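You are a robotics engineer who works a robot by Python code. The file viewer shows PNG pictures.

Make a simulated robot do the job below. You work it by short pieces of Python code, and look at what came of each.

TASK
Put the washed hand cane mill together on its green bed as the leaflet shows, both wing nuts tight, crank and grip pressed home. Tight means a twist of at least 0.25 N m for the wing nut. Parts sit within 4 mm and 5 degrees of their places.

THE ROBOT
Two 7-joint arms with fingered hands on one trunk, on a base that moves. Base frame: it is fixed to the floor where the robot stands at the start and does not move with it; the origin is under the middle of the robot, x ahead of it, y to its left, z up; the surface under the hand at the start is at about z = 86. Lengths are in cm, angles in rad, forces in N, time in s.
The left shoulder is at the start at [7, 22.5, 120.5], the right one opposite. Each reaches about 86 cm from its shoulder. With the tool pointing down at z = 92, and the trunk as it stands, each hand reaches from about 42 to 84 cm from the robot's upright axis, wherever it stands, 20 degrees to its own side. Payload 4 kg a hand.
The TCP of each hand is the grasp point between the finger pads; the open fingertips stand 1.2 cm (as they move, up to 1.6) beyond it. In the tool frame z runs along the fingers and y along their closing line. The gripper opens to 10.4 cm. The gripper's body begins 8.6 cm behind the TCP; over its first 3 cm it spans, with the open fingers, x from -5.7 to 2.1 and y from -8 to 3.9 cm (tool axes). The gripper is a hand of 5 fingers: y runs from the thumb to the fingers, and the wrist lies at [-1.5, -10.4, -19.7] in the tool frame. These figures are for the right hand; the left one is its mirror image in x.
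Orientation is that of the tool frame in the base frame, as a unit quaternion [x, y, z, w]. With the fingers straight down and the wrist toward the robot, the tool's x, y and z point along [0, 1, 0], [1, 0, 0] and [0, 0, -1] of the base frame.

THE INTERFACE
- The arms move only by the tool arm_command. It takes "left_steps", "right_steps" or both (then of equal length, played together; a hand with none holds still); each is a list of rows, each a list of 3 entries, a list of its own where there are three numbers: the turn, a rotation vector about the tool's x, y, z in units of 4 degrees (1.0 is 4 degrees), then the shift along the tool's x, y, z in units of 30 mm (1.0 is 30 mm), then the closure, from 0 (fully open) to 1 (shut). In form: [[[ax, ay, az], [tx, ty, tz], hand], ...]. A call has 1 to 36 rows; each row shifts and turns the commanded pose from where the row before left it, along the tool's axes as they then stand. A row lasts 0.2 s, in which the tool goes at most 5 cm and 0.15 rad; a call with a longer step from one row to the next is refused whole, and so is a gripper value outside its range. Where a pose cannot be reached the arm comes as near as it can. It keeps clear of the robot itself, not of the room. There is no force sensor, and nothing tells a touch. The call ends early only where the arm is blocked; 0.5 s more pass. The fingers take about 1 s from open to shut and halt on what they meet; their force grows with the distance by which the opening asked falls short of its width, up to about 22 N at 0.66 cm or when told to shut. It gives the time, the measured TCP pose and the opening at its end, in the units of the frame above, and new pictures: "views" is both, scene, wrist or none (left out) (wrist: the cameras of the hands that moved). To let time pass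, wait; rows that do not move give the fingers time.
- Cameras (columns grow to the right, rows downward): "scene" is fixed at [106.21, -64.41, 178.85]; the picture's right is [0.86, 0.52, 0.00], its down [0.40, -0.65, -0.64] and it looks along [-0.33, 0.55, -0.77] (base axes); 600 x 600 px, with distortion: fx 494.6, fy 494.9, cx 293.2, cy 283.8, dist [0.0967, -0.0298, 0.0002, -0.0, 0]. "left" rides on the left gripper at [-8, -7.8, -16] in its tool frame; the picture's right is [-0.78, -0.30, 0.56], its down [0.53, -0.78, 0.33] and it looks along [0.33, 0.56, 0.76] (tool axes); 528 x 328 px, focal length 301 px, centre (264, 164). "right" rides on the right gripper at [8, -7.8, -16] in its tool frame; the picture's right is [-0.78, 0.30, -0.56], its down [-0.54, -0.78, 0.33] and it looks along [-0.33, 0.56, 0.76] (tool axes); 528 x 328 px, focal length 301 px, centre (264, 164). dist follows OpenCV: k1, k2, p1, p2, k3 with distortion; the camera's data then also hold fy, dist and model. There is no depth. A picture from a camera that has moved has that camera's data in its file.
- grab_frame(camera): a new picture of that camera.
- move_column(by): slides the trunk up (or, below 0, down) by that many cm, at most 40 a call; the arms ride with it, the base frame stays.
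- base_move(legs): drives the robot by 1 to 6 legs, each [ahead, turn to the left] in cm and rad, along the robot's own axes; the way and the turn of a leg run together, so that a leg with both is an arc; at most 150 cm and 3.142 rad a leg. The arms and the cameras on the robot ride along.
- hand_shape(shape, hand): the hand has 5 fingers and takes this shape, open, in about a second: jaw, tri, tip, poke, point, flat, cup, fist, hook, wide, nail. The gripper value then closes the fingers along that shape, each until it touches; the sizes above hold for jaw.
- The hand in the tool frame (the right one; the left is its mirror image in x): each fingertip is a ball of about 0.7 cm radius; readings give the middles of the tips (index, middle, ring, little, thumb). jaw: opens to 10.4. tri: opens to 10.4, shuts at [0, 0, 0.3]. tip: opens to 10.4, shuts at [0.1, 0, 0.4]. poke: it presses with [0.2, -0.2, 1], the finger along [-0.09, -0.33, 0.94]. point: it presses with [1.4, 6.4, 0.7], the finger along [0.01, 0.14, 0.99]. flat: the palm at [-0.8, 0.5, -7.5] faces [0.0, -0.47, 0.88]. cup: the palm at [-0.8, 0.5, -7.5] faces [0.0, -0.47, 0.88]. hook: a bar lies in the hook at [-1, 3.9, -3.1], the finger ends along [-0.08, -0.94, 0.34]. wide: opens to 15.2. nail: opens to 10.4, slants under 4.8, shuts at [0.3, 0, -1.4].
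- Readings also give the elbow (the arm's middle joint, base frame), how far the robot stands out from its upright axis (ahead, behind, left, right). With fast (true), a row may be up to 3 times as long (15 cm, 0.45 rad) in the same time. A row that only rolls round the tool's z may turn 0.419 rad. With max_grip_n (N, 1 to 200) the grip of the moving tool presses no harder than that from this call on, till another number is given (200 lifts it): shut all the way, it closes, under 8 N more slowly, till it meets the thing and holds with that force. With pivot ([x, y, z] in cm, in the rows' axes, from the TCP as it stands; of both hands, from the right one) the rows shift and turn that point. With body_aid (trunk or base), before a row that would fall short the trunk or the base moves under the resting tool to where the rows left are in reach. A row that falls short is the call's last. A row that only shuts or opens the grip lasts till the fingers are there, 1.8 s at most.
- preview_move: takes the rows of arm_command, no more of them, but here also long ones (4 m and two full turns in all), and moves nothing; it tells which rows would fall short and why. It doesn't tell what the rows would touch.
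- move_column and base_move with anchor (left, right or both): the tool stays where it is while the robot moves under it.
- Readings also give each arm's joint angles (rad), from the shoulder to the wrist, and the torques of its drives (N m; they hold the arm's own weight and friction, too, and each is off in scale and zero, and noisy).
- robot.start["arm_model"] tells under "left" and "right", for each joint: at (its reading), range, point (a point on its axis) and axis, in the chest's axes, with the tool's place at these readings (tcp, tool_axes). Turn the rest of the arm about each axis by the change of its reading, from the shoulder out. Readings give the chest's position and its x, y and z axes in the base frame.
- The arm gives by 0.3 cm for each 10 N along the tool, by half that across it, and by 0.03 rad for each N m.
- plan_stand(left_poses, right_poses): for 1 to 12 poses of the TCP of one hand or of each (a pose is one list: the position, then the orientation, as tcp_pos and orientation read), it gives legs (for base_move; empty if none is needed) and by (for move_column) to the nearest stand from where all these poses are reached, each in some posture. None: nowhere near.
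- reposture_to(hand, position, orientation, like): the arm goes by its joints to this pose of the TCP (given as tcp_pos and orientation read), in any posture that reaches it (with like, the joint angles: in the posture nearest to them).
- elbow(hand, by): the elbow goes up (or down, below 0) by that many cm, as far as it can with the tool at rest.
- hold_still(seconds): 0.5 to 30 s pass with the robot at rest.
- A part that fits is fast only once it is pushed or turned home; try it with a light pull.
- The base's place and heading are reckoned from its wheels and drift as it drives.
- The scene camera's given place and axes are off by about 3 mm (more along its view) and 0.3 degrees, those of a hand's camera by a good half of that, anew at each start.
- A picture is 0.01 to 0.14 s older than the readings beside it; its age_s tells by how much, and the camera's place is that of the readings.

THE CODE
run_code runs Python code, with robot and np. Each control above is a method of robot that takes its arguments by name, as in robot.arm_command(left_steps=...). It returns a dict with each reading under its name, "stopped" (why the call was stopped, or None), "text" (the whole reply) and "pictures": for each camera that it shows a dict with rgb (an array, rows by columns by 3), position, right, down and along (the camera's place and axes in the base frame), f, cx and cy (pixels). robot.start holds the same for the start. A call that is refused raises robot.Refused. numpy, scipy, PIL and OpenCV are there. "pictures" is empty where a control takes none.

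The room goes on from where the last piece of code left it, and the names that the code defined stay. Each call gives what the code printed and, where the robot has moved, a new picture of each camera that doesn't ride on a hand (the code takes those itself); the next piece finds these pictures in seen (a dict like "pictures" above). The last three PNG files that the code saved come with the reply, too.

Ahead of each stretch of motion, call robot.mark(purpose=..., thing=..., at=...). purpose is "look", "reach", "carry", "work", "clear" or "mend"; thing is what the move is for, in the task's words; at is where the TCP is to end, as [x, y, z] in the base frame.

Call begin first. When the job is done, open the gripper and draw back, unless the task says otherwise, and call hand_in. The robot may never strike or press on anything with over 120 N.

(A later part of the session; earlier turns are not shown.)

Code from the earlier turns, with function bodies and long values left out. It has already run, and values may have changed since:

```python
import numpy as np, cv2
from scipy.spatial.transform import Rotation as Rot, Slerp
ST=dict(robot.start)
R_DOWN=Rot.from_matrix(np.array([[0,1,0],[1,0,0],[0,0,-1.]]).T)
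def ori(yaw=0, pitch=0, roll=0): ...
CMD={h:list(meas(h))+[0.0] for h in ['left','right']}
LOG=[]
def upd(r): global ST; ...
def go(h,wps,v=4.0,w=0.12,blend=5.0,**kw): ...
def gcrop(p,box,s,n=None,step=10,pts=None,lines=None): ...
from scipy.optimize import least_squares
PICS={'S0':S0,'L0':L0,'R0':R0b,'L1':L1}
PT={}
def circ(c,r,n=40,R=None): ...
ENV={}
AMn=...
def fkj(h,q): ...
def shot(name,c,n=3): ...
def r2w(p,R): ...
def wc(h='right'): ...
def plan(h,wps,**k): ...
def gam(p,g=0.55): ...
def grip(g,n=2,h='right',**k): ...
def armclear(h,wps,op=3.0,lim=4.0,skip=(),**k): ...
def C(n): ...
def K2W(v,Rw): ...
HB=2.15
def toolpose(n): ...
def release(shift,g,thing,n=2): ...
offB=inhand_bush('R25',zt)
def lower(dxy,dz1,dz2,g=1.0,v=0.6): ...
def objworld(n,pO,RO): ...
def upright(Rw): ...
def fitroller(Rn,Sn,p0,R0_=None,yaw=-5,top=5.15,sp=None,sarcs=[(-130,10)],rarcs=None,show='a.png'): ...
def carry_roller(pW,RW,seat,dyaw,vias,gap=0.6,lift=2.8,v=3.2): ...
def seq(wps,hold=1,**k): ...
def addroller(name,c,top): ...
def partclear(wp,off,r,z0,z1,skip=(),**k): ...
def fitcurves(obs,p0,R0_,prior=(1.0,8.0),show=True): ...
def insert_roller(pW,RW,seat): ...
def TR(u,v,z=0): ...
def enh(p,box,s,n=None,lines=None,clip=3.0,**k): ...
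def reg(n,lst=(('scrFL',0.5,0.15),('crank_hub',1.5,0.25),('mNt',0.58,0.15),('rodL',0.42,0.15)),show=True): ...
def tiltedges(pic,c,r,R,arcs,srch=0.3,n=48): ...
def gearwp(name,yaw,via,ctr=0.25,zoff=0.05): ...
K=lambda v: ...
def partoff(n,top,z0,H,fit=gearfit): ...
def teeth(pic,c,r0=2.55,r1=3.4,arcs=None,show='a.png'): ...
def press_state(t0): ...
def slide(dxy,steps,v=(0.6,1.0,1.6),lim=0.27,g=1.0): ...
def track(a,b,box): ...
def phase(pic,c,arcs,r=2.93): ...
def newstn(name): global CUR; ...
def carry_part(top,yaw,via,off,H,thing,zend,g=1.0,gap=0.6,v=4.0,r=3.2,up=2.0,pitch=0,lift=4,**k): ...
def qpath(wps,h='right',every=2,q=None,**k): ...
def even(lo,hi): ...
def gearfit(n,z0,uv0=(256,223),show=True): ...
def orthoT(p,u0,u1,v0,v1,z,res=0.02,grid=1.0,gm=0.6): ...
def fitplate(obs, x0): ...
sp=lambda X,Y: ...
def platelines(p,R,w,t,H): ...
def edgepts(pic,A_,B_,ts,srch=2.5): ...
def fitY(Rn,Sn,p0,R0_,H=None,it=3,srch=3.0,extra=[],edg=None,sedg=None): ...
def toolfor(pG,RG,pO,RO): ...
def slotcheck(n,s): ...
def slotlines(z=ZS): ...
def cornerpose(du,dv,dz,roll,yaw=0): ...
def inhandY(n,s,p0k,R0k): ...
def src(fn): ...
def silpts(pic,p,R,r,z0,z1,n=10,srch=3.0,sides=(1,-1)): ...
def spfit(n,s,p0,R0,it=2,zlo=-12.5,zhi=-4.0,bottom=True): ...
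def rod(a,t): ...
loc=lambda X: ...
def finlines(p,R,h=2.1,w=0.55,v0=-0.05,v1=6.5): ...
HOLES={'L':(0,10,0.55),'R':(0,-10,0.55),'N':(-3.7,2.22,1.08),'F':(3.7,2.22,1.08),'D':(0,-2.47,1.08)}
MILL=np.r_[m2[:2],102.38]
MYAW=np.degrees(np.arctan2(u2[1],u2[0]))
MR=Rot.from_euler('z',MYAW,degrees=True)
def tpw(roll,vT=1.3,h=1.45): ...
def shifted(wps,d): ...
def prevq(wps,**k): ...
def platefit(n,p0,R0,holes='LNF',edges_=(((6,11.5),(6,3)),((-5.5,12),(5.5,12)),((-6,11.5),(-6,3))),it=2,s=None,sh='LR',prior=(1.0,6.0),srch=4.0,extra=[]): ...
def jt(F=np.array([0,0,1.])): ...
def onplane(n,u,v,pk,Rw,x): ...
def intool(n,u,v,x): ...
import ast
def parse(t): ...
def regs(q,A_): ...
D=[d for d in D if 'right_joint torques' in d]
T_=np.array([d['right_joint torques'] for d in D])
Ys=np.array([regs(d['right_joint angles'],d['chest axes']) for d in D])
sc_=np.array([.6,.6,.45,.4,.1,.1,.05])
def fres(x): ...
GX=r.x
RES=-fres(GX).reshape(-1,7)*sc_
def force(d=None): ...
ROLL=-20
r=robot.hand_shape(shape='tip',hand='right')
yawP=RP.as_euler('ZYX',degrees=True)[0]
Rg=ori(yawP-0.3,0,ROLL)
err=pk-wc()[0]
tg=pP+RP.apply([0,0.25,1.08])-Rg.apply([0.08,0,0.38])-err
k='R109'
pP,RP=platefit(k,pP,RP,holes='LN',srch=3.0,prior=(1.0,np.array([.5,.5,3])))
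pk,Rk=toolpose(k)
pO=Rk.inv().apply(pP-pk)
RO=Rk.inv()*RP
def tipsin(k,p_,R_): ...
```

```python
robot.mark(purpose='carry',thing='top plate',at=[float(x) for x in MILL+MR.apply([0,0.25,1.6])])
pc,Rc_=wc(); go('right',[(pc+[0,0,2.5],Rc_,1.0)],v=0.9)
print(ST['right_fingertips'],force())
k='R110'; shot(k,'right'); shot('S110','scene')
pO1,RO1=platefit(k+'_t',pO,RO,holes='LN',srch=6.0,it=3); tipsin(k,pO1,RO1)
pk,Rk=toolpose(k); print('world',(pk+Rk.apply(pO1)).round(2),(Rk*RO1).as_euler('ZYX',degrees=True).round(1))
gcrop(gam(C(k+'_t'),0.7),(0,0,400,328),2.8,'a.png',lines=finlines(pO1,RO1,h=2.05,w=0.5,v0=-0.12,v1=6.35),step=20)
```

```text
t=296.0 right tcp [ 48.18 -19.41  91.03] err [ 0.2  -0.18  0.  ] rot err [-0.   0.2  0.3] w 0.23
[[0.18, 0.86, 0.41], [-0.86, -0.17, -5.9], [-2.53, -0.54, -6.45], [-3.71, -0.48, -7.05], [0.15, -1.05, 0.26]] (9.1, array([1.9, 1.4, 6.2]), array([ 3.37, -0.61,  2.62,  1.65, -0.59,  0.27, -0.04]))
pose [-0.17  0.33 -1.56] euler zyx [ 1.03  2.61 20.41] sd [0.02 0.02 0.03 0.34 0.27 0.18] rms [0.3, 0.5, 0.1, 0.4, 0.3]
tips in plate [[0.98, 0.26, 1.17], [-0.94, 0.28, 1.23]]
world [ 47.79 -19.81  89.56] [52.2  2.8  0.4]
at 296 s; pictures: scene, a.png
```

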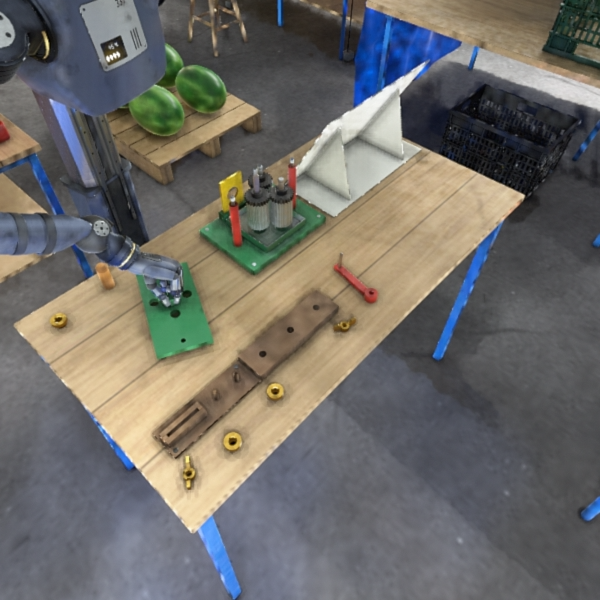

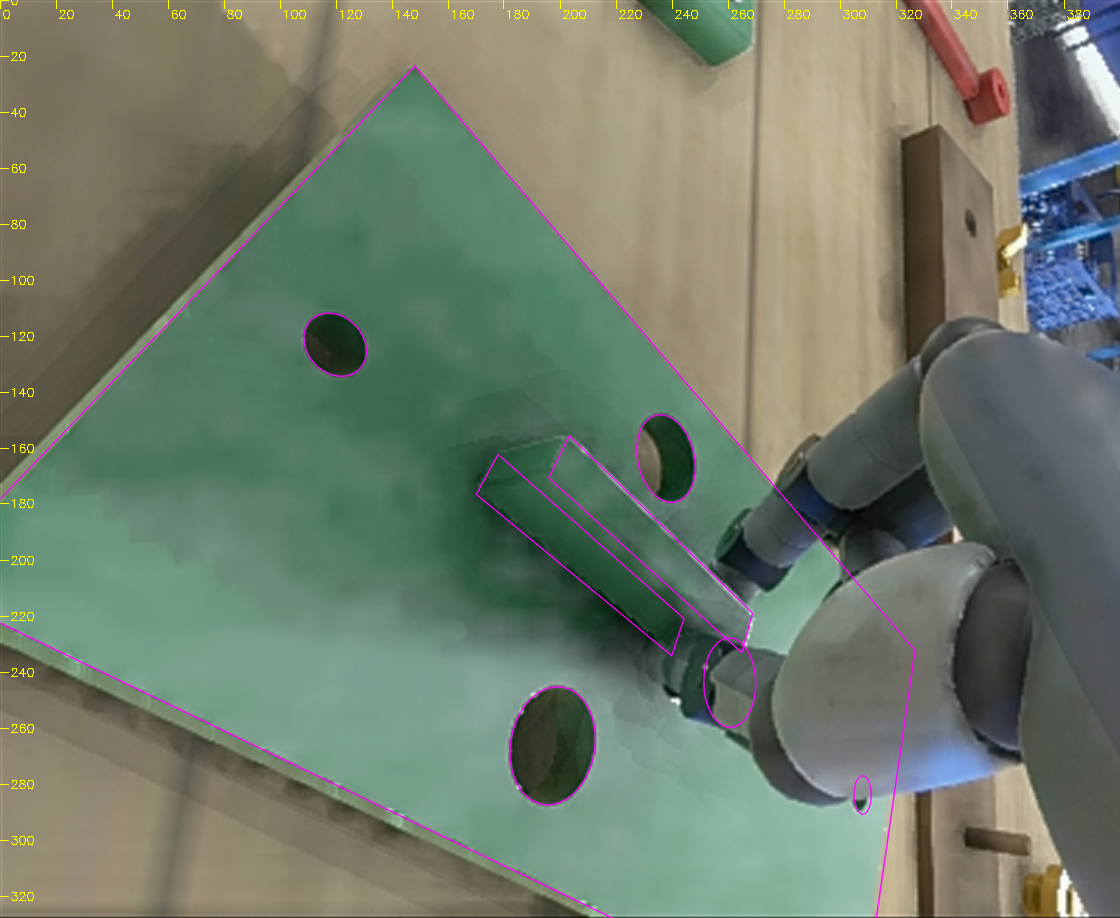

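```python
def inhand_plate(k,p0,R0,srch=3.0,holes='LN'):
    p_,R_=platefit(k+'_t',p0,R0,holes=holes,srch=srch,it=3); tipsin(k,p_,R_); return p_,R_
k='R111'; shot(k,'right',1); pO2,RO2=inhand_plate(k,pO1,RO1)
PL=np.array([[a,b,-1.2] for a in np.linspace(-6,6,7) for b in np.linspace(-12,12,13)])
def plateclear(wp,pO,RO,**kw):
    worst={}
    for p,R,g in plan('right',wp,**kw):
        p,R=r2w(p,R); Rk=R*R_DOWN.inv(); c=p+Rk.apply(pO); Rw=Rk*RO
        for n,X in ENV.items():
            L=Rw.inv().apply(X-c); d=np.linalg.norm(np.maximum(np.abs(L-[0,0,-0.6])-[6,12,0.6],0),axis=1).min()
            if d<min(4,worst.get(n,(9,))[0]): worst[n]=(round(float(d),1),p.round(0).tolist())
    print('plate clearance',worst)
pc,Rc_=wc(); PIT=3.3
Rp=ori(MYAW,PIT,ROLL); Rk=Rp*R_DOWN.inv(); hov=MILL+[0.08,0,6.7]-Rk.apply(pO2)
wp=[(pc+[1.5,0,6],ori(50,PIT/2,ROLL),1.0,2.5),([58,-11,107],ori(28,PIT,ROLL),1.0,3.5),([56.5,3,112],ori(2,PIT,ROLL),1.0,3.5),(hov+[0.3,-0.8,0.8],Rp,1.0,2.5),(hov,Rp,1.0,0.8)]
print(hov); plateclear(wp,pO2,RO2,blend=5,w=0.09); armclear('right',wp,op=1,blend=5,w=0.09)
print(prevq(wp+[(hov-[0,0,6.7],Rp,1.0)],blend=5,w=0.09),len(plan('right',wp,blend=5,w=0.09)))
print(prevq(wp+[(hov-[0,0,6.7],ori(MYAW,PIT,ROLL-4),1.0)],blend=5,w=0.09))
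```

```text
pose [-0.17  0.33 -1.56] euler zyx [ 1.06  2.61 20.46] sd [0.01 0.02 0.03 0.34 0.27 0.18] rms [0.3, 0.5, 0.1, 0.3, 0.4]
tips in plate [[0.97, 0.26, 1.18], [-0.94, 0.29, 1.24]]
[ 50.45234667  14.74208548 110.66601848]
plate clearance {'rodR': (3.2, [57.0, -6.0, 109.0]), 'mD': (0.8, [50.0, 15.0, 111.0]), 'leaf': (3.7, [50.0, 15.0, 111.0])}
clearance {'mD': (3.3, 'thumb', [50.0, 15.0, 111.0])} | joint margin -0.37 end q [ 0.95 -0.28 -1.47  1.65  0.26 -2.36  1.52] elbow [ 46.  -7. 121.]
ok 21
ok
at 296 s; pictures: scene
```

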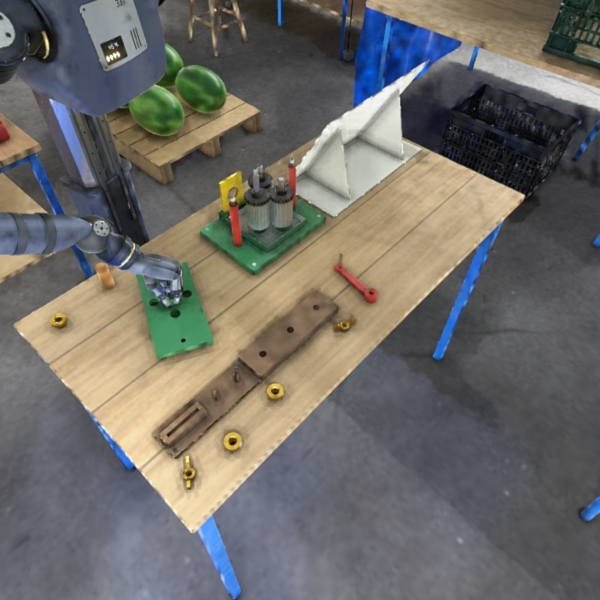

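```python
go('right',wp,v=3.5,blend=5,w=0.09)
print(ST['right_fingertips'],force(),ST['right_joint angles'],ST['right_elbow'])
k='R112'; shot(k,'right',2); shot('S112','scene',2)
pO3,RO3=inhand_plate(k,pO2,RO2,srch=6.0)
pk,Rk=toolpose(k); print('world',(pk+Rk.apply(pO3)).round(2),(Rk*RO3).as_euler('ZYX',degrees=True).round(1),MILL.round(2),MYAW)
gcrop(gam(C(k+'_t'),0.7),(0,0,528,328),2.2,'a.png',lines=finlines(pO3,RO3,h=2.05,w=0.5,v0=-0.12,v1=6.35),step=None)
gcrop(gam(C('S112'),0.8),(185,110,335,260),6,'b.png',lines=finlines(pk+Rk.apply(pO3),Rk*RO3),step=None)
```

```text
t=301.1 right tcp [ 50.67  14.72 110.79] err [ 0.06 -0.2   0.12] rot err [-0.1  0.1  0.5] w 0.19
[[0.18, 0.86, 0.41], [-0.86, -0.17, -5.9], [-2.5, -0.41, -6.49], [-3.71, -0.48, -7.05], [0.15, -0.96, 0.29]] (8.4, array([ 0.4, -0.2,  7.9]), array([ 2.08,  0.6 ,  1.82,  0.34, -0.54, -0.93,  0.04])) [1.499, -0.314, -1.824, 1.662, 1.07, -2.011, 2.039] [50.93, -5.94, 136.26]
pose [-0.18  0.6  -1.7 ] euler zyx [ 2.27  3.83 25.04] sd [0.02 0.02 0.03 0.31 0.26 0.19] rms [0.6, 1.2, 0.6, 0.7, 1.0]
tips in plate [[0.93, 0.16, 1.42], [-0.89, 0.19, 1.4]]
world [ 50.36  14.7  108.93] [-11.    1.3   4.8] [ 50.25  14.54 102.38] -12.242059784055963
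at 301 s; pictures: scene, a.png, b.png
```

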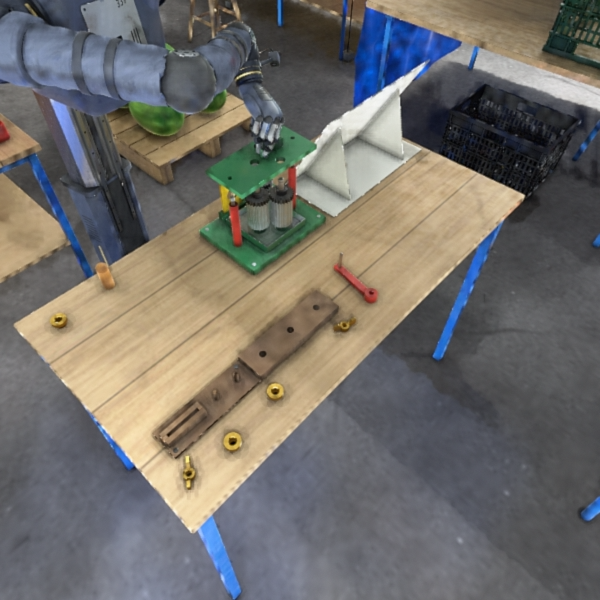

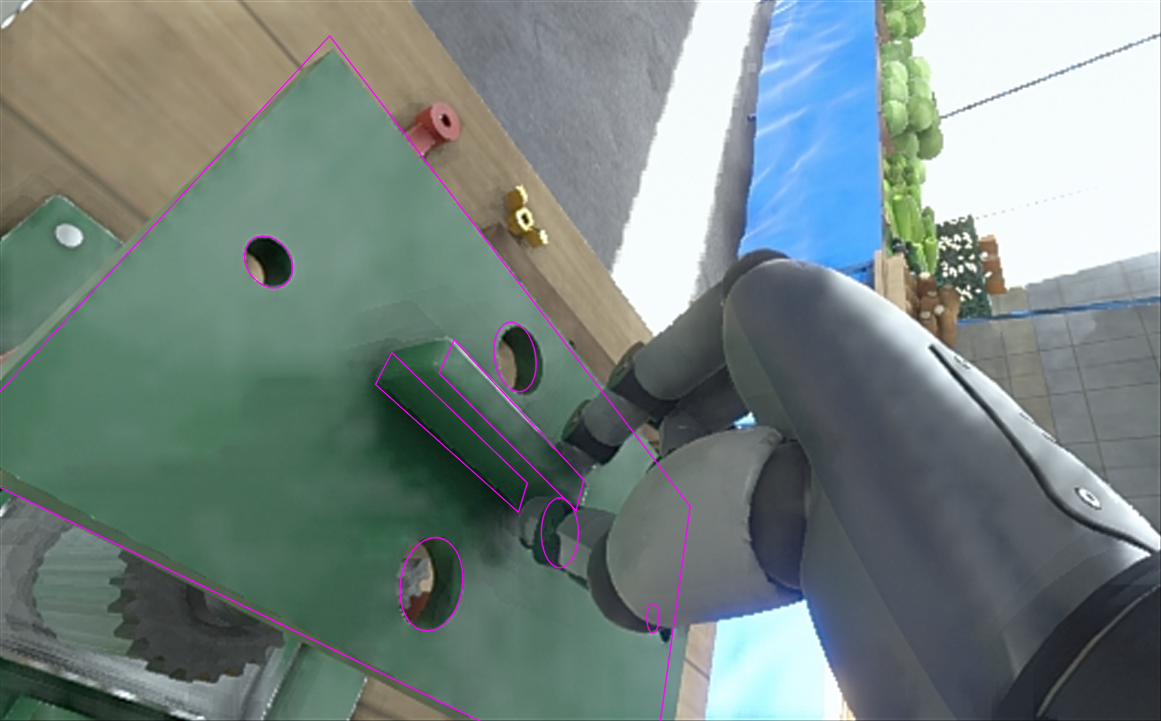

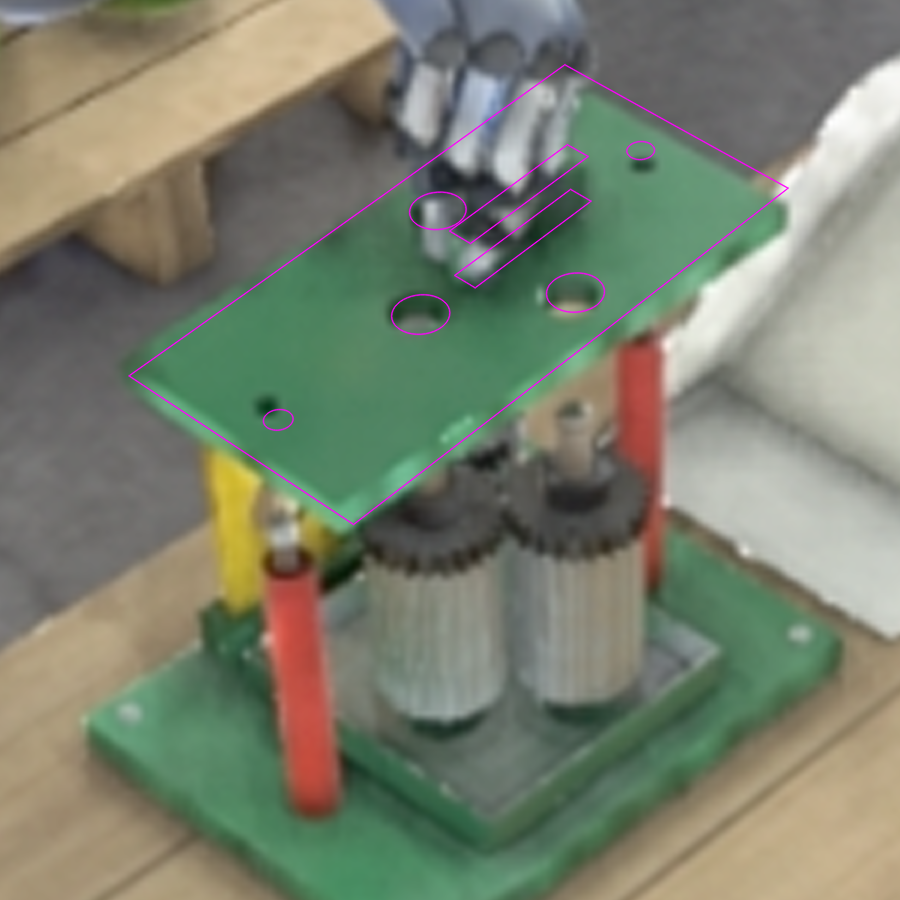

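```python
reg('R112',lst=(('scrFL',0.5,0.25),('crank_hub',1.5,0.3),('nut2',1.06,0.2)),show=True)
def platefit2(n,s,p,R,hh='LNF',sh='LRDF',it=3,srch=0.3,show=True):
    for k in range(it):
        obs=[]
        for pic,hs,sg in ((n,hh,0.5),(s,sh,0.45)):
            for h in hs:
                a,b,r=HOLES[h]; obs.append((circ([a,b,0],r),pic,tiltedges(pic,p+R.apply([a,b,0]),r,R,[(0,360)],srch=srch if k==0 else 0.15,n=24 if pic==n else 12),sg))
        A_=np.array([6,11.5,0]);B_=np.array([6,3,0.]); obs.append((np.array([A_-(B_-A_)*0.3,B_+(B_-A_)*0.3]),n,edgepts(n,p+R.apply(A_),p+R.apply(B_),np.linspace(0,1,8),srch=3 if k==0 else 1.5),0.8))
        p,R=fitcurves(obs,p,R,prior=(1.0,6.0),show=k==it-1)
    if show:
        gcrop(gam(C(n),0.7),(0,0,400,328),2.6,'a.png',lines=finlines(p,R,h=2.05,w=0.5,v0=-0.12,v1=6.35),step=None)
        gcrop(gam(C(s),0.8),(195,115,325,235),7,'b.png',lines=finlines(p,R),step=None)
    return p,R
def rep(p,R):
    for h,t_ in (('L',PT['rodL']),('R',PT['rodR']),('D',PT['mDt']),('N',PT['mNt']),('F',PT['mFt'])):
        a,b,r=HOLES[h]; print(h,'hole bottom - top (u,v,z)',MR.inv().apply(p+R.apply([a,b,-1.2])-t_).round(2))
    print('tilt',(MR.inv()*R).as_euler('ZYX',degrees=True).round(2))
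f=1/2.2; g_=lambda a,b:(185+a/6,110+b/6)
obs=[(np.array([0,10,0.]),'R112',(268.5*f,262*f),0.7),(np.array([-3.69,2.23,0.]),'R112',(430*f,584*f),0.7),(np.array([3.69,2.23,0.]),'R112',(518*f,358*f),0.7),(np.array([6,12,0.]),'R112',(336*f,47*f),1),
     (np.array([0,10,0.]),'S112',g_(643,164),0.5),(np.array([0,-10,0.]),'S112',g_(266,404),0.5)]
pT,RT_=fitcurves(obs,MILL+[0,0,6.6],MR,prior=(2.0,10.0))
pT,RT_=platefit2('R112','S112',pT,RT_,srch=0.2); rep(pT,RT_)
pk,Rk=toolpose('R112'); tipsin('R112',Rk.inv().apply(pT-pk),Rk.inv()*RT_)
```

```text
scrFL R112 [60.52 24.67 88.07] r 0.50 rms 0.008
crank_hub R112 [83.83  8.21 87.91] r 1.50 rms 0.014
nut2 R112 [82.61 -2.84 87.21] r 1.06 rms 0.020
  big L0 gear3_old [-1.9 -0.1]
  big R45 mFt [-0.9 -0.9]
  big R55 mDt [ 0.8 -0.9]
cost 114.2 n 503 {'scene': [-0.02, 0.06, 0.83, 0.18, -0.13, 0.17], 'left': [0.05, -0.02, -0.06, 0.16, -0.12, 0.02], 'right': [-0.06, -0.22, -0.09, -0.05, -0.14, -0.23]} {'B': [-0.18, -0.12, -0.04], 'M': [-0.22, -0.06, 0.01], 'B2': [-0.21, 0.04, -0.13], 'C': [-0.14, -0.07, -0.16], 'M2': [-0.19, -0.08, -0.15]}
pose [ 50.31  14.53 108.99] euler zyx [-12.9    0.45   2.19] sd [0.04 0.03 0.05 0.46 0.61 0.28] rms [0.2, 0.6, 1.6, 0.6, 0.4, 0.4]
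pose [ 50.33  14.5  109.02] euler zyx [-12.87   0.35   1.83] sd [0.01 0.01 0.01 0.11 0.12 0.07] rms [0.4, 1.1, 0.5, 0.2, 0.4, 0.4, 0.4, 0.3]
L hole bottom - top (u,v,z) [0.2  0.02 4.83]
R hole bottom - top (u,v,z) [-0.03  0.01  4.12]
D hole bottom - top (u,v,z) [-0.06  0.02  0.66]
N hole bottom - top (u,v,z) [0.08 0.   4.41]
F hole bottom - top (u,v,z) [ 0.11 -0.1   4.38]
tilt [-0.63  0.35  1.83]
tips in plate [[0.99, 0.27, 1.37], [-0.84, 0.25, 1.39]]
at 301 s; pictures: r.png, a.png, b.png
```

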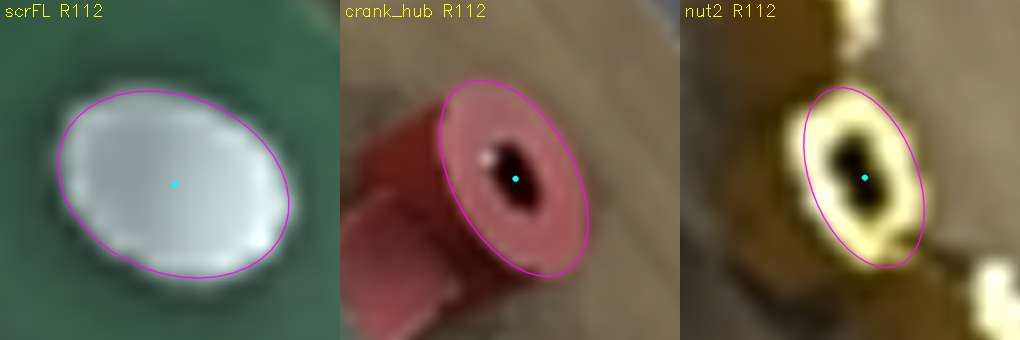

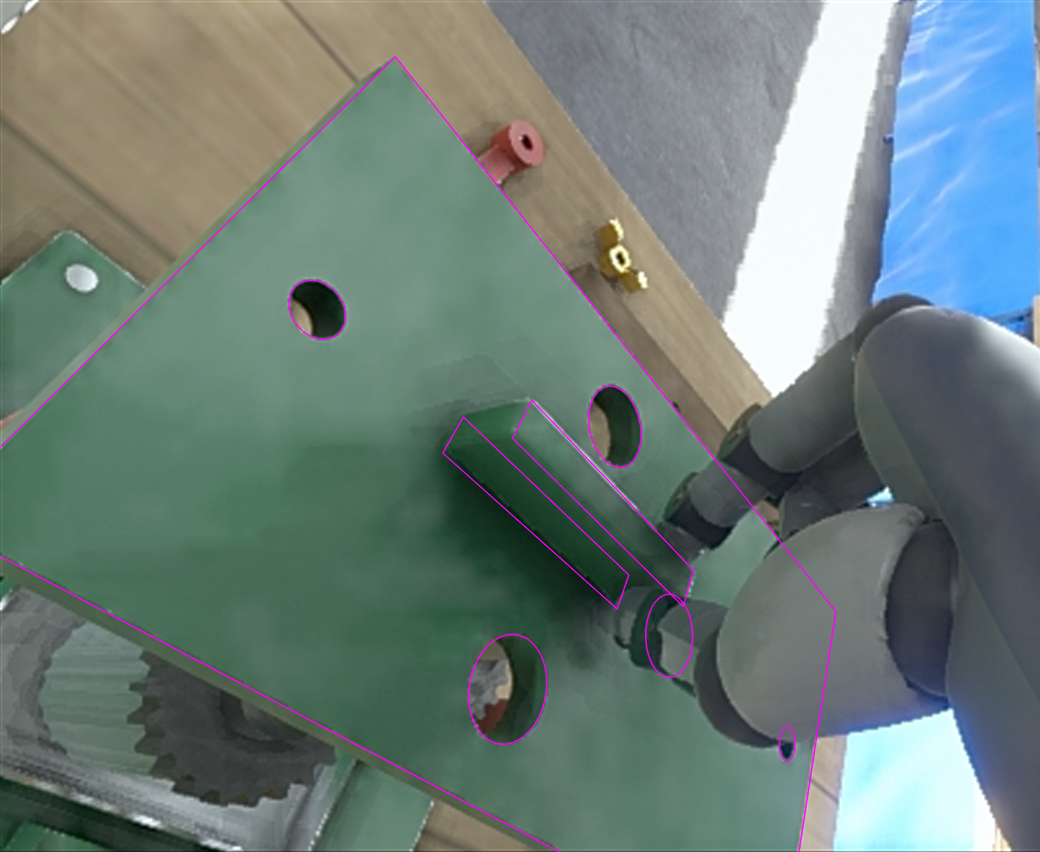

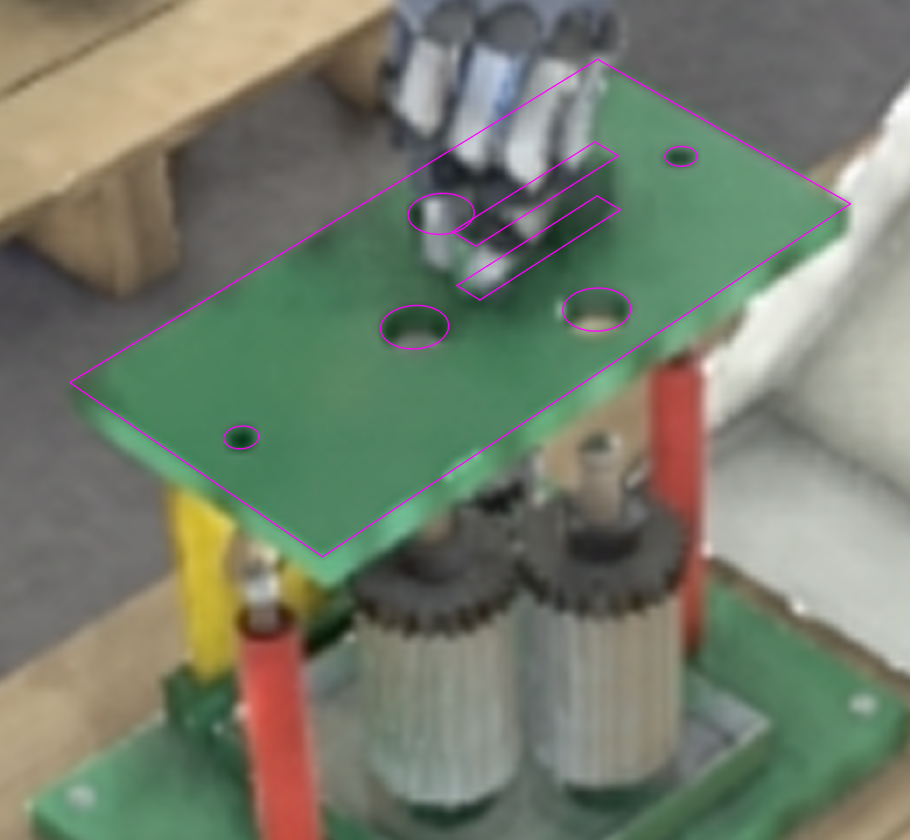

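```python
pc,Rc_=wc(); Q=Rot.from_euler('z',0.6,degrees=True); pn=pc+MR.apply([-0.08,0,0]); Rn=Q*Rc_
go('right',[(pn-[0,0,0.5],Rn,1.0),(pn-[0,0,3.65],Rn,1.0)],v=1.0,blend=0.1)
print(force(),ST['right_joint angles'])
k='R113'; shot(k,'right',2); shot('S113','scene',2)
reg(k,lst=(('scrFL',0.5,0.25),('crank_hub',1.5,0.3)),show=False)
pk0,Rk0=pk,Rk; pk,Rk=toolpose(k); pT,RT_=pk+Rk.apply(Rk0.inv().apply(pT-pk0)),Rk*Rk0.inv()*RT_
pT,RT_=platefit2(k,'S113',pT,RT_,srch=0.3); rep(pT,RT_); tipsin(k,Rk.inv().apply(pT-pk),Rk.inv()*RT_)
```

```text
t=302.2 right tcp [ 50.52  14.77 107.02] err [-0.02 -0.16  0.  ] rot err [-0.  -0.3  0.3] w 0.19
(8.2, array([ 0.3, -0.2,  7.8]), array([ 2.23,  0.04,  1.79,  0.27, -0.53, -0.88,  0.01])) [1.377, -0.309, -1.864, 1.628, 0.939, -2.009, 2.021]
scrFL R113 [60.47 24.44 88.02] r 0.50 rms 0.009
crank_hub R113 [83.79  8.01 87.85] r 1.48 rms 0.010
  big L0 gear3_old [-1.9 -0.2]
  big R45 mFt [-0.9 -0.9]
  big R55 mDt [ 0.8 -0.9]
cost 117.2 n 507 {'scene': [-0.02, 0.04, 0.8, 0.17, -0.13, 0.16], 'left': [0.03, -0.03, -0.1, 0.14, -0.12, 0.02], 'right': [-0.03, -0.24, -0.13, -0.04, -0.15, -0.24]} {'B': [-0.19, -0.14, -0.03], 'M': [-0.21, -0.07, 0.01], 'B2': [-0.21, 0.03, -0.13], 'C': [-0.13, -0.08, -0.15], 'M2': [-0.18, -0.08, -0.15]}
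pose [ 50.2   14.46 105.27] euler zyx [-12.86  -0.21   2.28] sd [0.01 0.01 0.01 0.11 0.12 0.08] rms [0.9, 0.4, 0.4, 0.3, 0.4, 0.4, 0.2, 0.5]
L hole bottom - top (u,v,z) [ 0.08 -0.04  1.1 ]
R hole bottom - top (u,v,z) [-0.13 -0.05  0.31]
D hole bottom - top (u,v,z) [-0.16 -0.04 -3.17]
N hole bottom - top (u,v,z) [-0.03 -0.06  0.59]
F hole bottom - top (u,v,z) [ 0.01 -0.16  0.63]
tilt [-0.62 -0.21  2.28]
tips in plate [[1.0, 0.23, 1.3], [-0.82, 0.2, 1.32]]
at 302 s; pictures: scene, a.png, b.png
```

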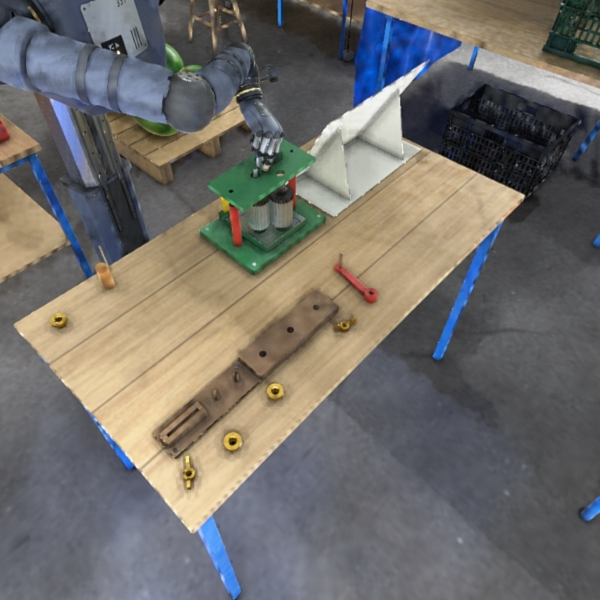

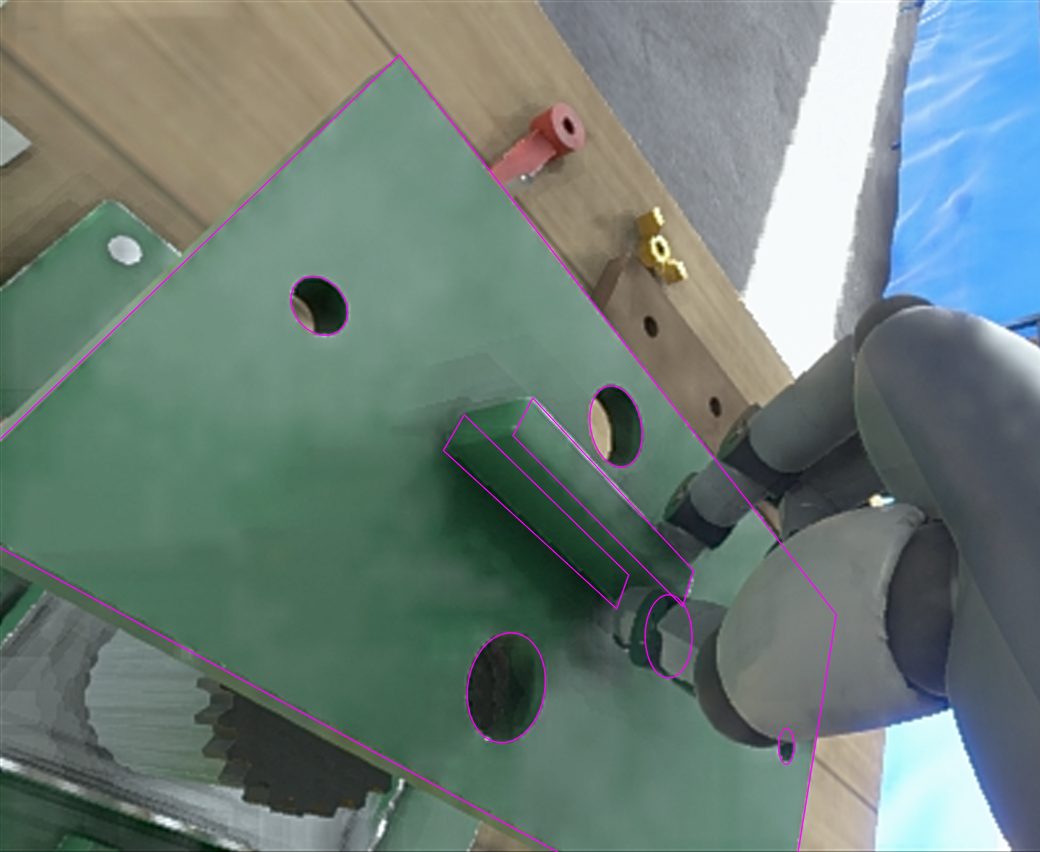

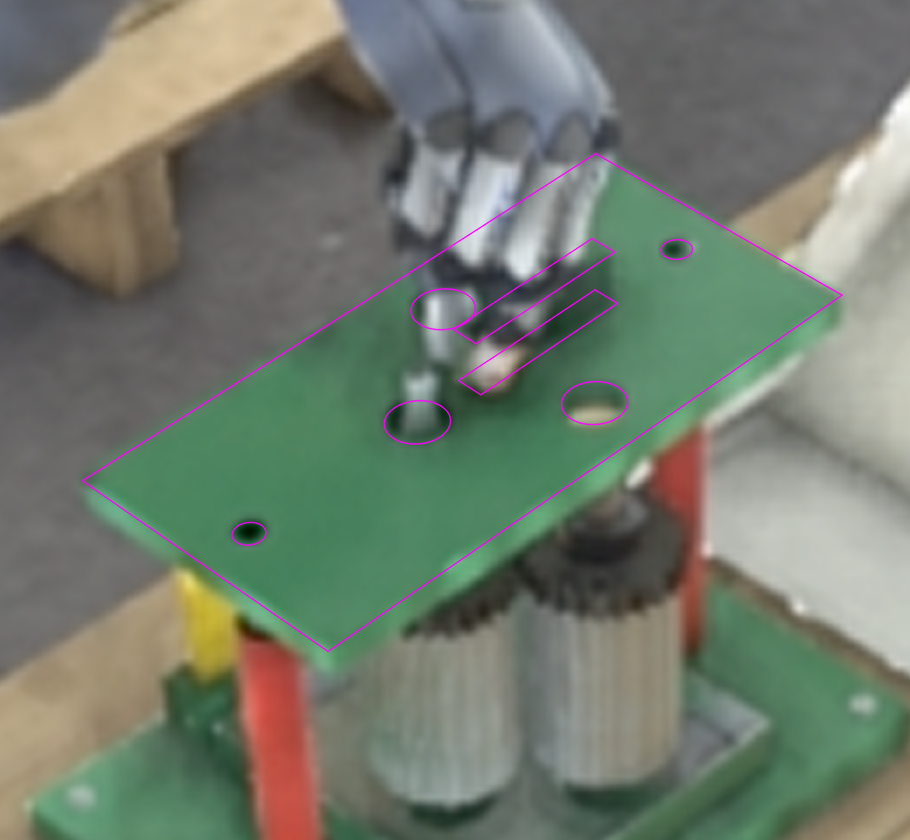

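```python
pc,Rc_=wc(); Q=Rot.from_euler('z',0.6,degrees=True); pn=pc+MR.apply([0.04,0.04,0]); Rn=Q*Rc_
seq([(pn-[0,0,0.05],Rn,1.0),(pn-[0,0,1.75],Rn,1.0)],v=0.45,hold=1)
print(force(),ST['right_joint angles'])
def plateshot(i,lst=(('scrFL',0.5,0.25),('crank_hub',1.5,0.3)),hh='LNF',sh='LRF'):
    global pk,Rk,pT,RT_
    k='R%d'%i; shot(k,'right',2); shot('S%d'%i,'scene',2); reg(k,lst=lst,show=False)
    pk0,Rk0=pk,Rk; pk,Rk=toolpose(k); pT,RT_=pk+Rk.apply(Rk0.inv().apply(pT-pk0)),Rk*Rk0.inv()*RT_
    pT,RT_=platefit2(k,'S%d'%i,pT,RT_,srch=0.35,hh=hh,sh=sh); rep(pT,RT_); tipsin(k,Rk.inv().apply(pT-pk),Rk.inv()*RT_)
plateshot(114)
```

```text
t=303.8 right tcp [ 50.64  14.78 105.35] err [ 0.06 -0.18  0.08] rot err [-0.  -0.2  0.3] w 0.19
(8.0, array([ 0.9, -0.1,  7.2]), array([ 1.74, -0.28,  1.69, -0.  , -0.67, -0.81, -0.03])) [1.312, -0.3, -1.868, 1.606, 0.866, -2.012, 1.99]
scrFL R114 [60.67 24.52 88.09] r 0.50 rms 0.007
crank_hub R114 [84.09  7.99 87.91] r 1.49 rms 0.011
  big L0 gear3_old [-1.9 -0.2]
  big R45 mFt [-0.9 -0.9]
  big R55 mDt [ 0.8 -0.9]
cost 117.6 n 511 {'scene': [-0.02, 0.03, 0.79, 0.17, -0.13, 0.16], 'left': [0.03, -0.03, -0.11, 0.14, -0.12, 0.02], 'right': [-0.02, -0.24, -0.15, -0.04, -0.15, -0.24]} {'B': [-0.19, -0.14, -0.03], 'M': [-0.21, -0.07, 0.01], 'B2': [-0.21, 0.03, -0.13], 'C': [-0.13, -0.09, -0.15], 'M2': [-0.18, -0.08, -0.15]}
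pose [ 50.33  14.53 103.68] euler zyx [-12.24   0.33   1.64] sd [0.01 0.01 0.01 0.12 0.12 0.08] rms [0.3, 0.7, 0.8, 0.3, 0.4, 0.3, 0.5]
L hole bottom - top (u,v,z) [ 0.08  0.06 -0.62]
R hole bottom - top (u,v,z) [ 0.08  0.04 -1.18]
D hole bottom - top (u,v,z) [-0.04  0.05 -4.75]
N hole bottom - top (u,v,z) [ 0.04 -0.01 -1.01]
F hole bottom - top (u,v,z) [ 0.08 -0.03 -1.04]
tilt [0.   0.33 1.64]
tips in plate [[0.98, 0.24, 1.3], [-0.88, 0.14, 1.19]]
at 304 s; pictures: scene, a.png, b.png
```

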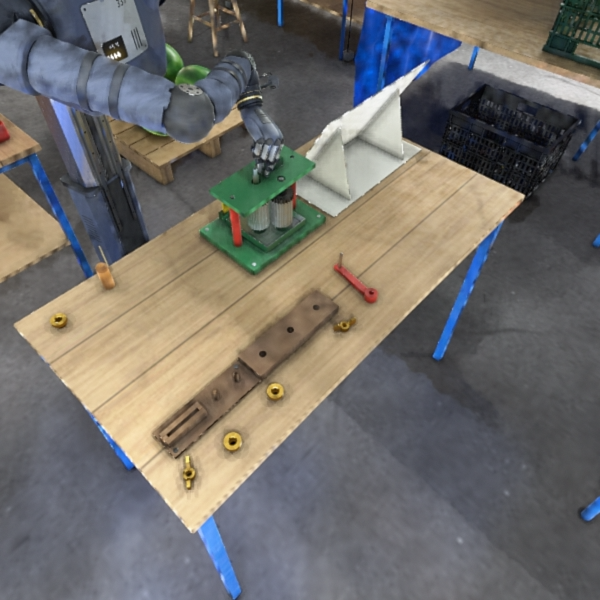

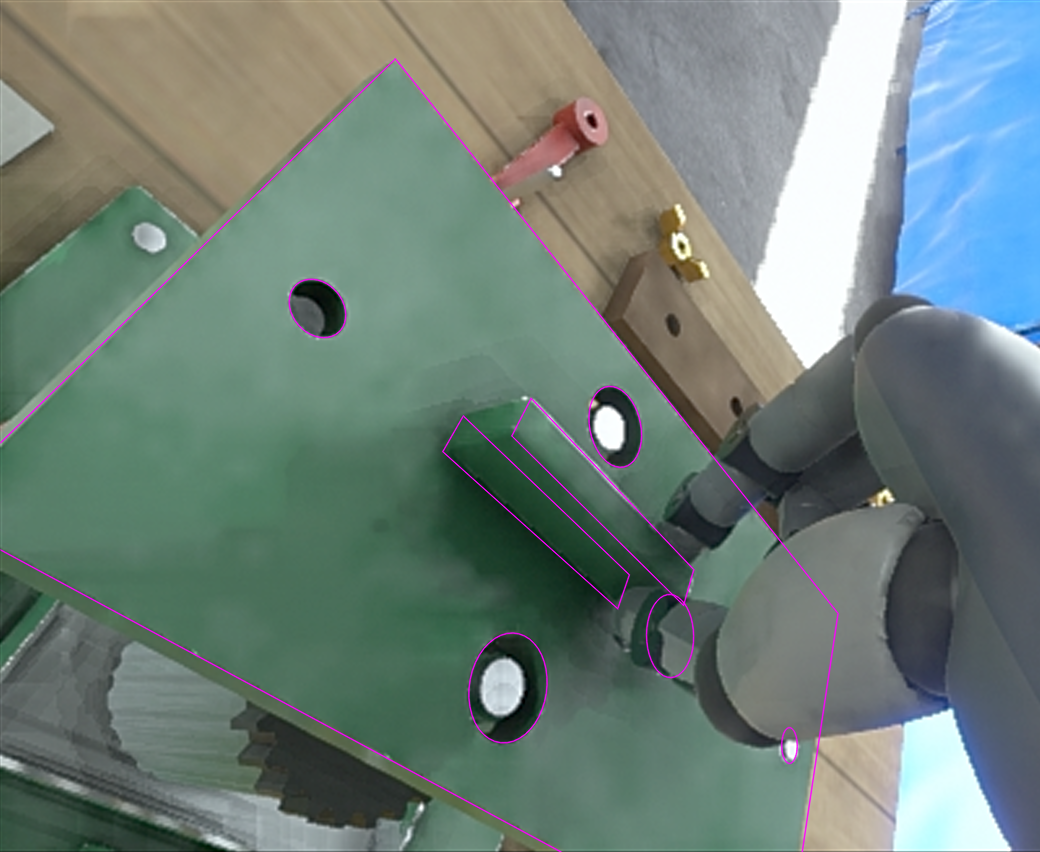

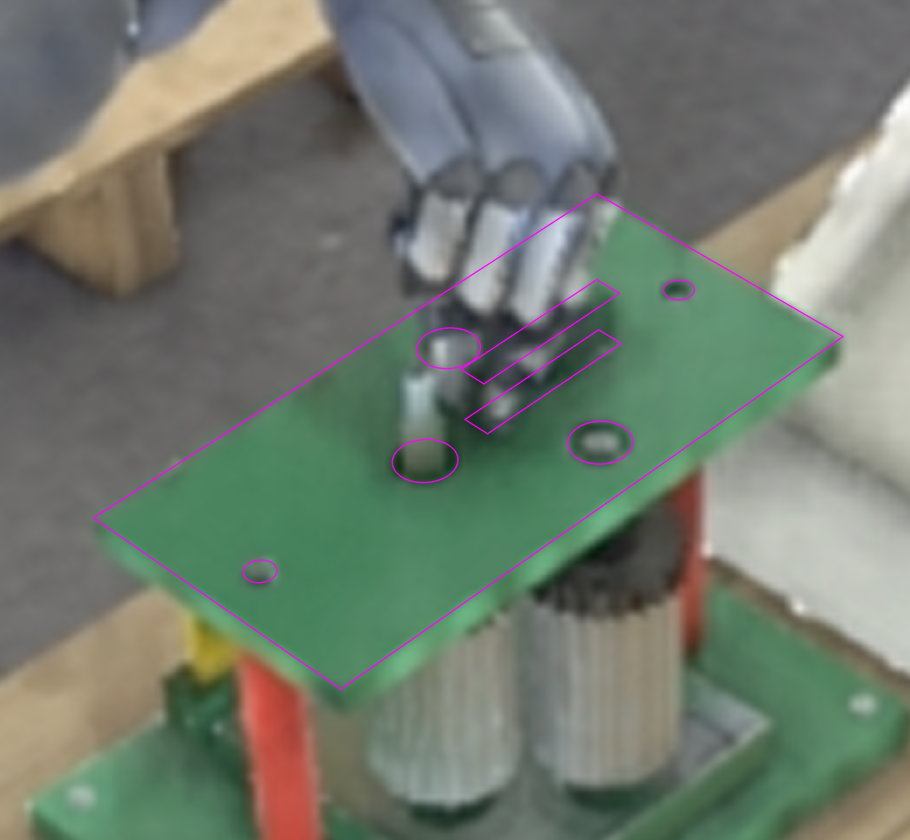

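```python
pc,Rc_=wc(); go('right',[(pc+MR.apply([-0.06,-0.04,-1.5]),Rc_,1.0)],v=0.5)
print(force(),ST['right_fingertips'])
plateshot(115,sh='')
```

```text
t=304.9 right tcp [ 50.53  14.78 104.03] err [ 0.01 -0.16  0.26] rot err [ 0.1 -0.3  0.1] w 0.19
(2.2, array([-1. ,  0.2,  3.3]), array([ 0.46, -0.97,  0.8 ,  0.21, -0.01, -0.29,  0.05])) [[0.18, 0.86, 0.41], [-0.86, -0.17, -5.9], [-2.5, -0.41, -6.49], [-3.71, -0.48, -7.05], [0.0, -0.93, 0.36]]
scrFL R115 [60.68 24.65 88.11] r 0.50 rms 0.008
crank_hub R115 [84.15  8.14 87.93] r 1.50 rms 0.011
  big L0 gear3_old [-1.9 -0.2]
  big R45 mFt [-0.9 -0.9]
  big R55 mDt [ 0.8 -0.9]
cost 118.7 n 515 {'scene': [-0.02, 0.05, 0.81, 0.17, -0.13, 0.16], 'left': [0.04, -0.03, -0.09, 0.15, -0.12, 0.02], 'right': [-0.03, -0.23, -0.12, -0.04, -0.15, -0.24]} {'B': [-0.18, -0.14, -0.03], 'M': [-0.21, -0.07, 0.01], 'B2': [-0.21, 0.04, -0.13], 'C': [-0.13, -0.08, -0.15], 'M2': [-0.19, -0.07, -0.15]}
pose [ 50.18  14.51 102.39] euler zyx [-11.89   0.05   0.3 ] sd [0.01 0.01 0.02 0.2  0.15 0.12] rms [2.0, 1.7, 0.6, 0.3]
L hole bottom - top (u,v,z) [-0.12 -0.02 -2.11]
R hole bottom - top (u,v,z) [ 0.   -0.05 -2.24]
D hole bottom - top (u,v,z) [-0.15 -0.04 -5.95]
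N hole bottom - top (u,v,z) [-0.1  -0.12 -2.34]
F hole bottom - top (u,v,z) [-0.07 -0.09 -2.33]
tilt [0.35 0.05 0.3 ]
tips in plate [[0.98, 0.27, 1.32], [-0.81, 0.09, 1.32]]
at 305 s; pictures: scene, a.png, b.png
```

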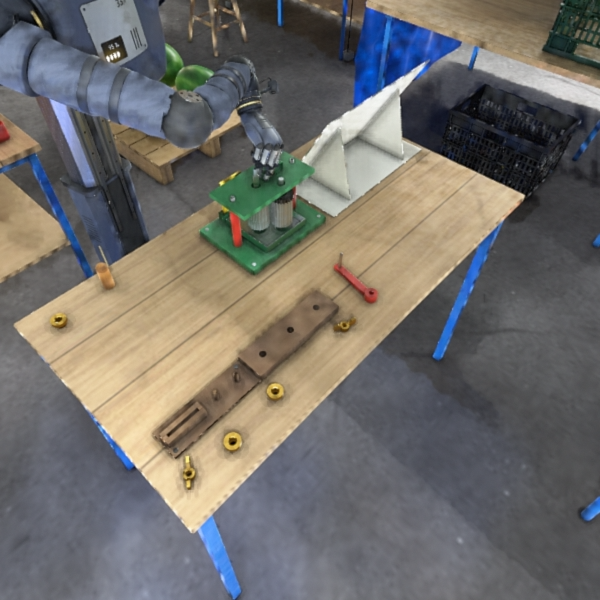

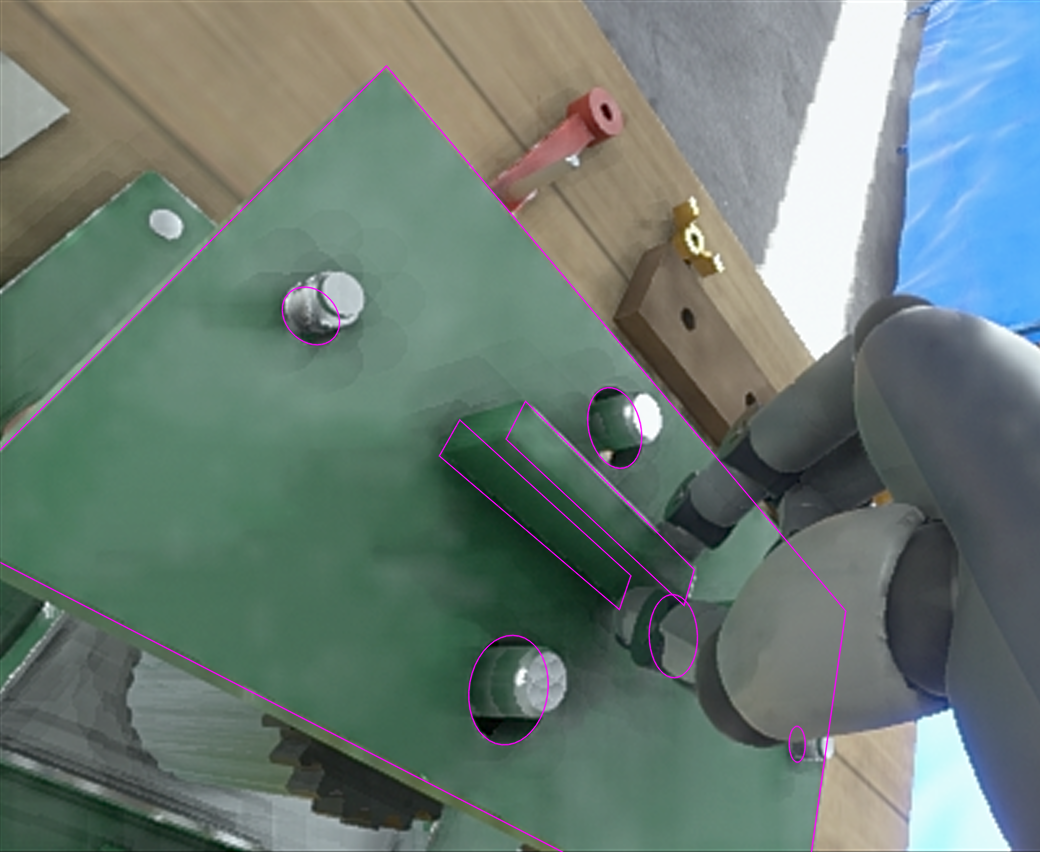

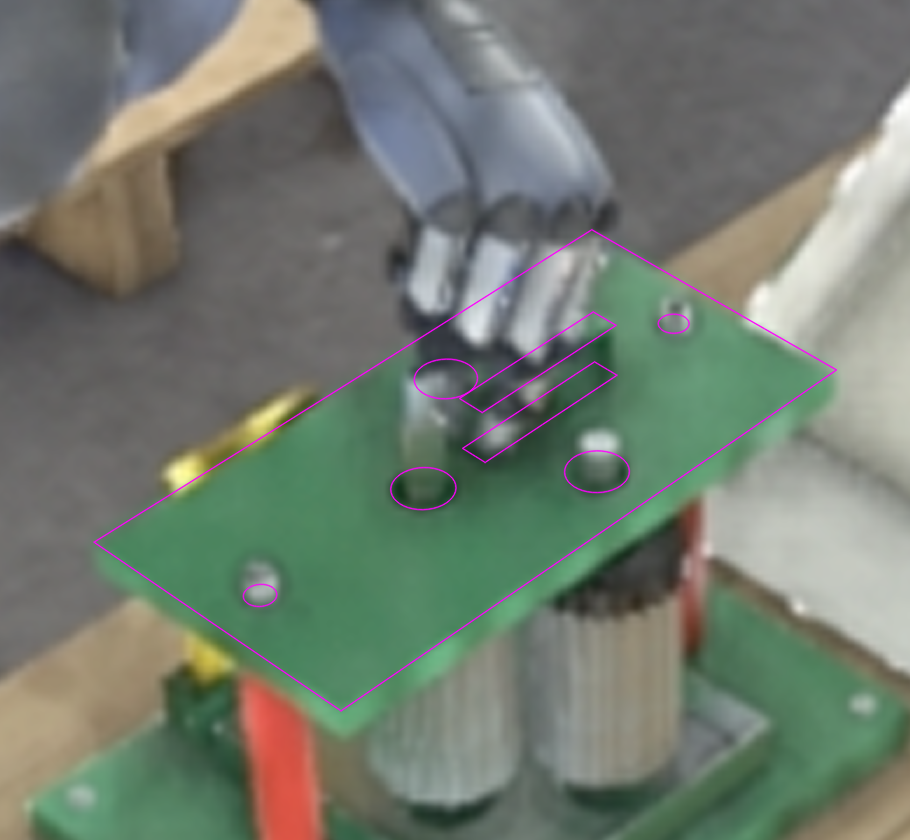

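```python
MILL=np.r_[MILL[:2],102.38]
ENV['plate']=np.array([MILL+MR.apply([a,b,0]) for a in np.linspace(-6,6,13) for b in np.linspace(-12,12,25)])
ENV['fin']=np.array([MILL+MR.apply([a,b,2.05]) for a in (-0.5,0.5) for b in np.linspace(-0.1,6.35,10)])
SEAT={h:MILL+MR.apply([HOLES[h][0],HOLES[h][1],0]) for h in 'NFDLR'}
print(offB,HB)
pc,Rc_=wc()
lift=[(pc+[0.3,0.5,6.5],ori(MYAW+4,2,-14),0.7,2.0)]
def tobush(name,yaw,via): 
    b=PT[name]; R=ori(yaw); t=b+R.apply([0,0.2,0])+[0,0,-0.1]; return via+[(t+[0,0,4],R,0.5,4.0),(t,R,0.52,1.5)]
w1=lift+tobush('bush5',10,[([64,0,109],ori(5),0.5,4.0)])
print('b5',prevq(w1,blend=3))
for yaw in (65,78):
    c1=[(PT['bush5']+[-1,0,5],ori(10),1.0),([64,0,108],ori(45),1.0),(SEAT['F']+[0.5,-0.5,7],ori(yaw),1.0),(SEAT['F']+[0,0,1],ori(yaw),1.0)]
    print('F',yaw,prevq(w1+c1,blend=3)); armclear('right',c1[2:],op=4.5,blend=3,skip=('mF','plate'))
for nm,yaw in (('bush4',-5),('bush4',-20),('bush1',0),('bush1',-30),('bush1',30),('nut1',-20),('nut2',10)):
    print(nm,yaw,prevq(lift+tobush(nm,yaw,[([62,-5,109],ori(5),0.5,4.0),([58,-28,100],ori(yaw),0.5,4.0)]),blend=3))
```

```text
[-0.08301827 -0.00264076  0.06477814] 2.15
b5 ok
F 65 ok
clearance {'mN': (0.9, 'thumb', [50.0, 15.0, 104.0]), 'mD': (0.3, 'thumb', [53.0, 15.0, 107.0]), 'fin': (0.5, 'thumb', [51.0, 15.0, 105.0])} | joint margin 0.02 end q [ 1.43  0.21 -1.93  1.82  0.84 -0.72  0.82] elbow [ 53. -23. 134.]
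F 78 ok
clearance {'mN': (0.9, 'thumb', [50.0, 15.0, 104.0]), 'mD': (0.1, 'thumb', [53.0, 15.0, 107.0]), 'fin': (0.5, 'thumb', [52.0, 15.0, 105.0])} | joint margin 0.02 end q [ 1.49  0.2  -1.99  1.76  1.12 -0.55  0.44] elbow [ 53. -23. 136.]
bush4 -5 ok
bush4 -20 ok
bush1 0 ok
bush1 -30 ok
bush1 30 ok
nut1 -20 ok
nut2 10 ok
at 305 s; pictures: scene
```

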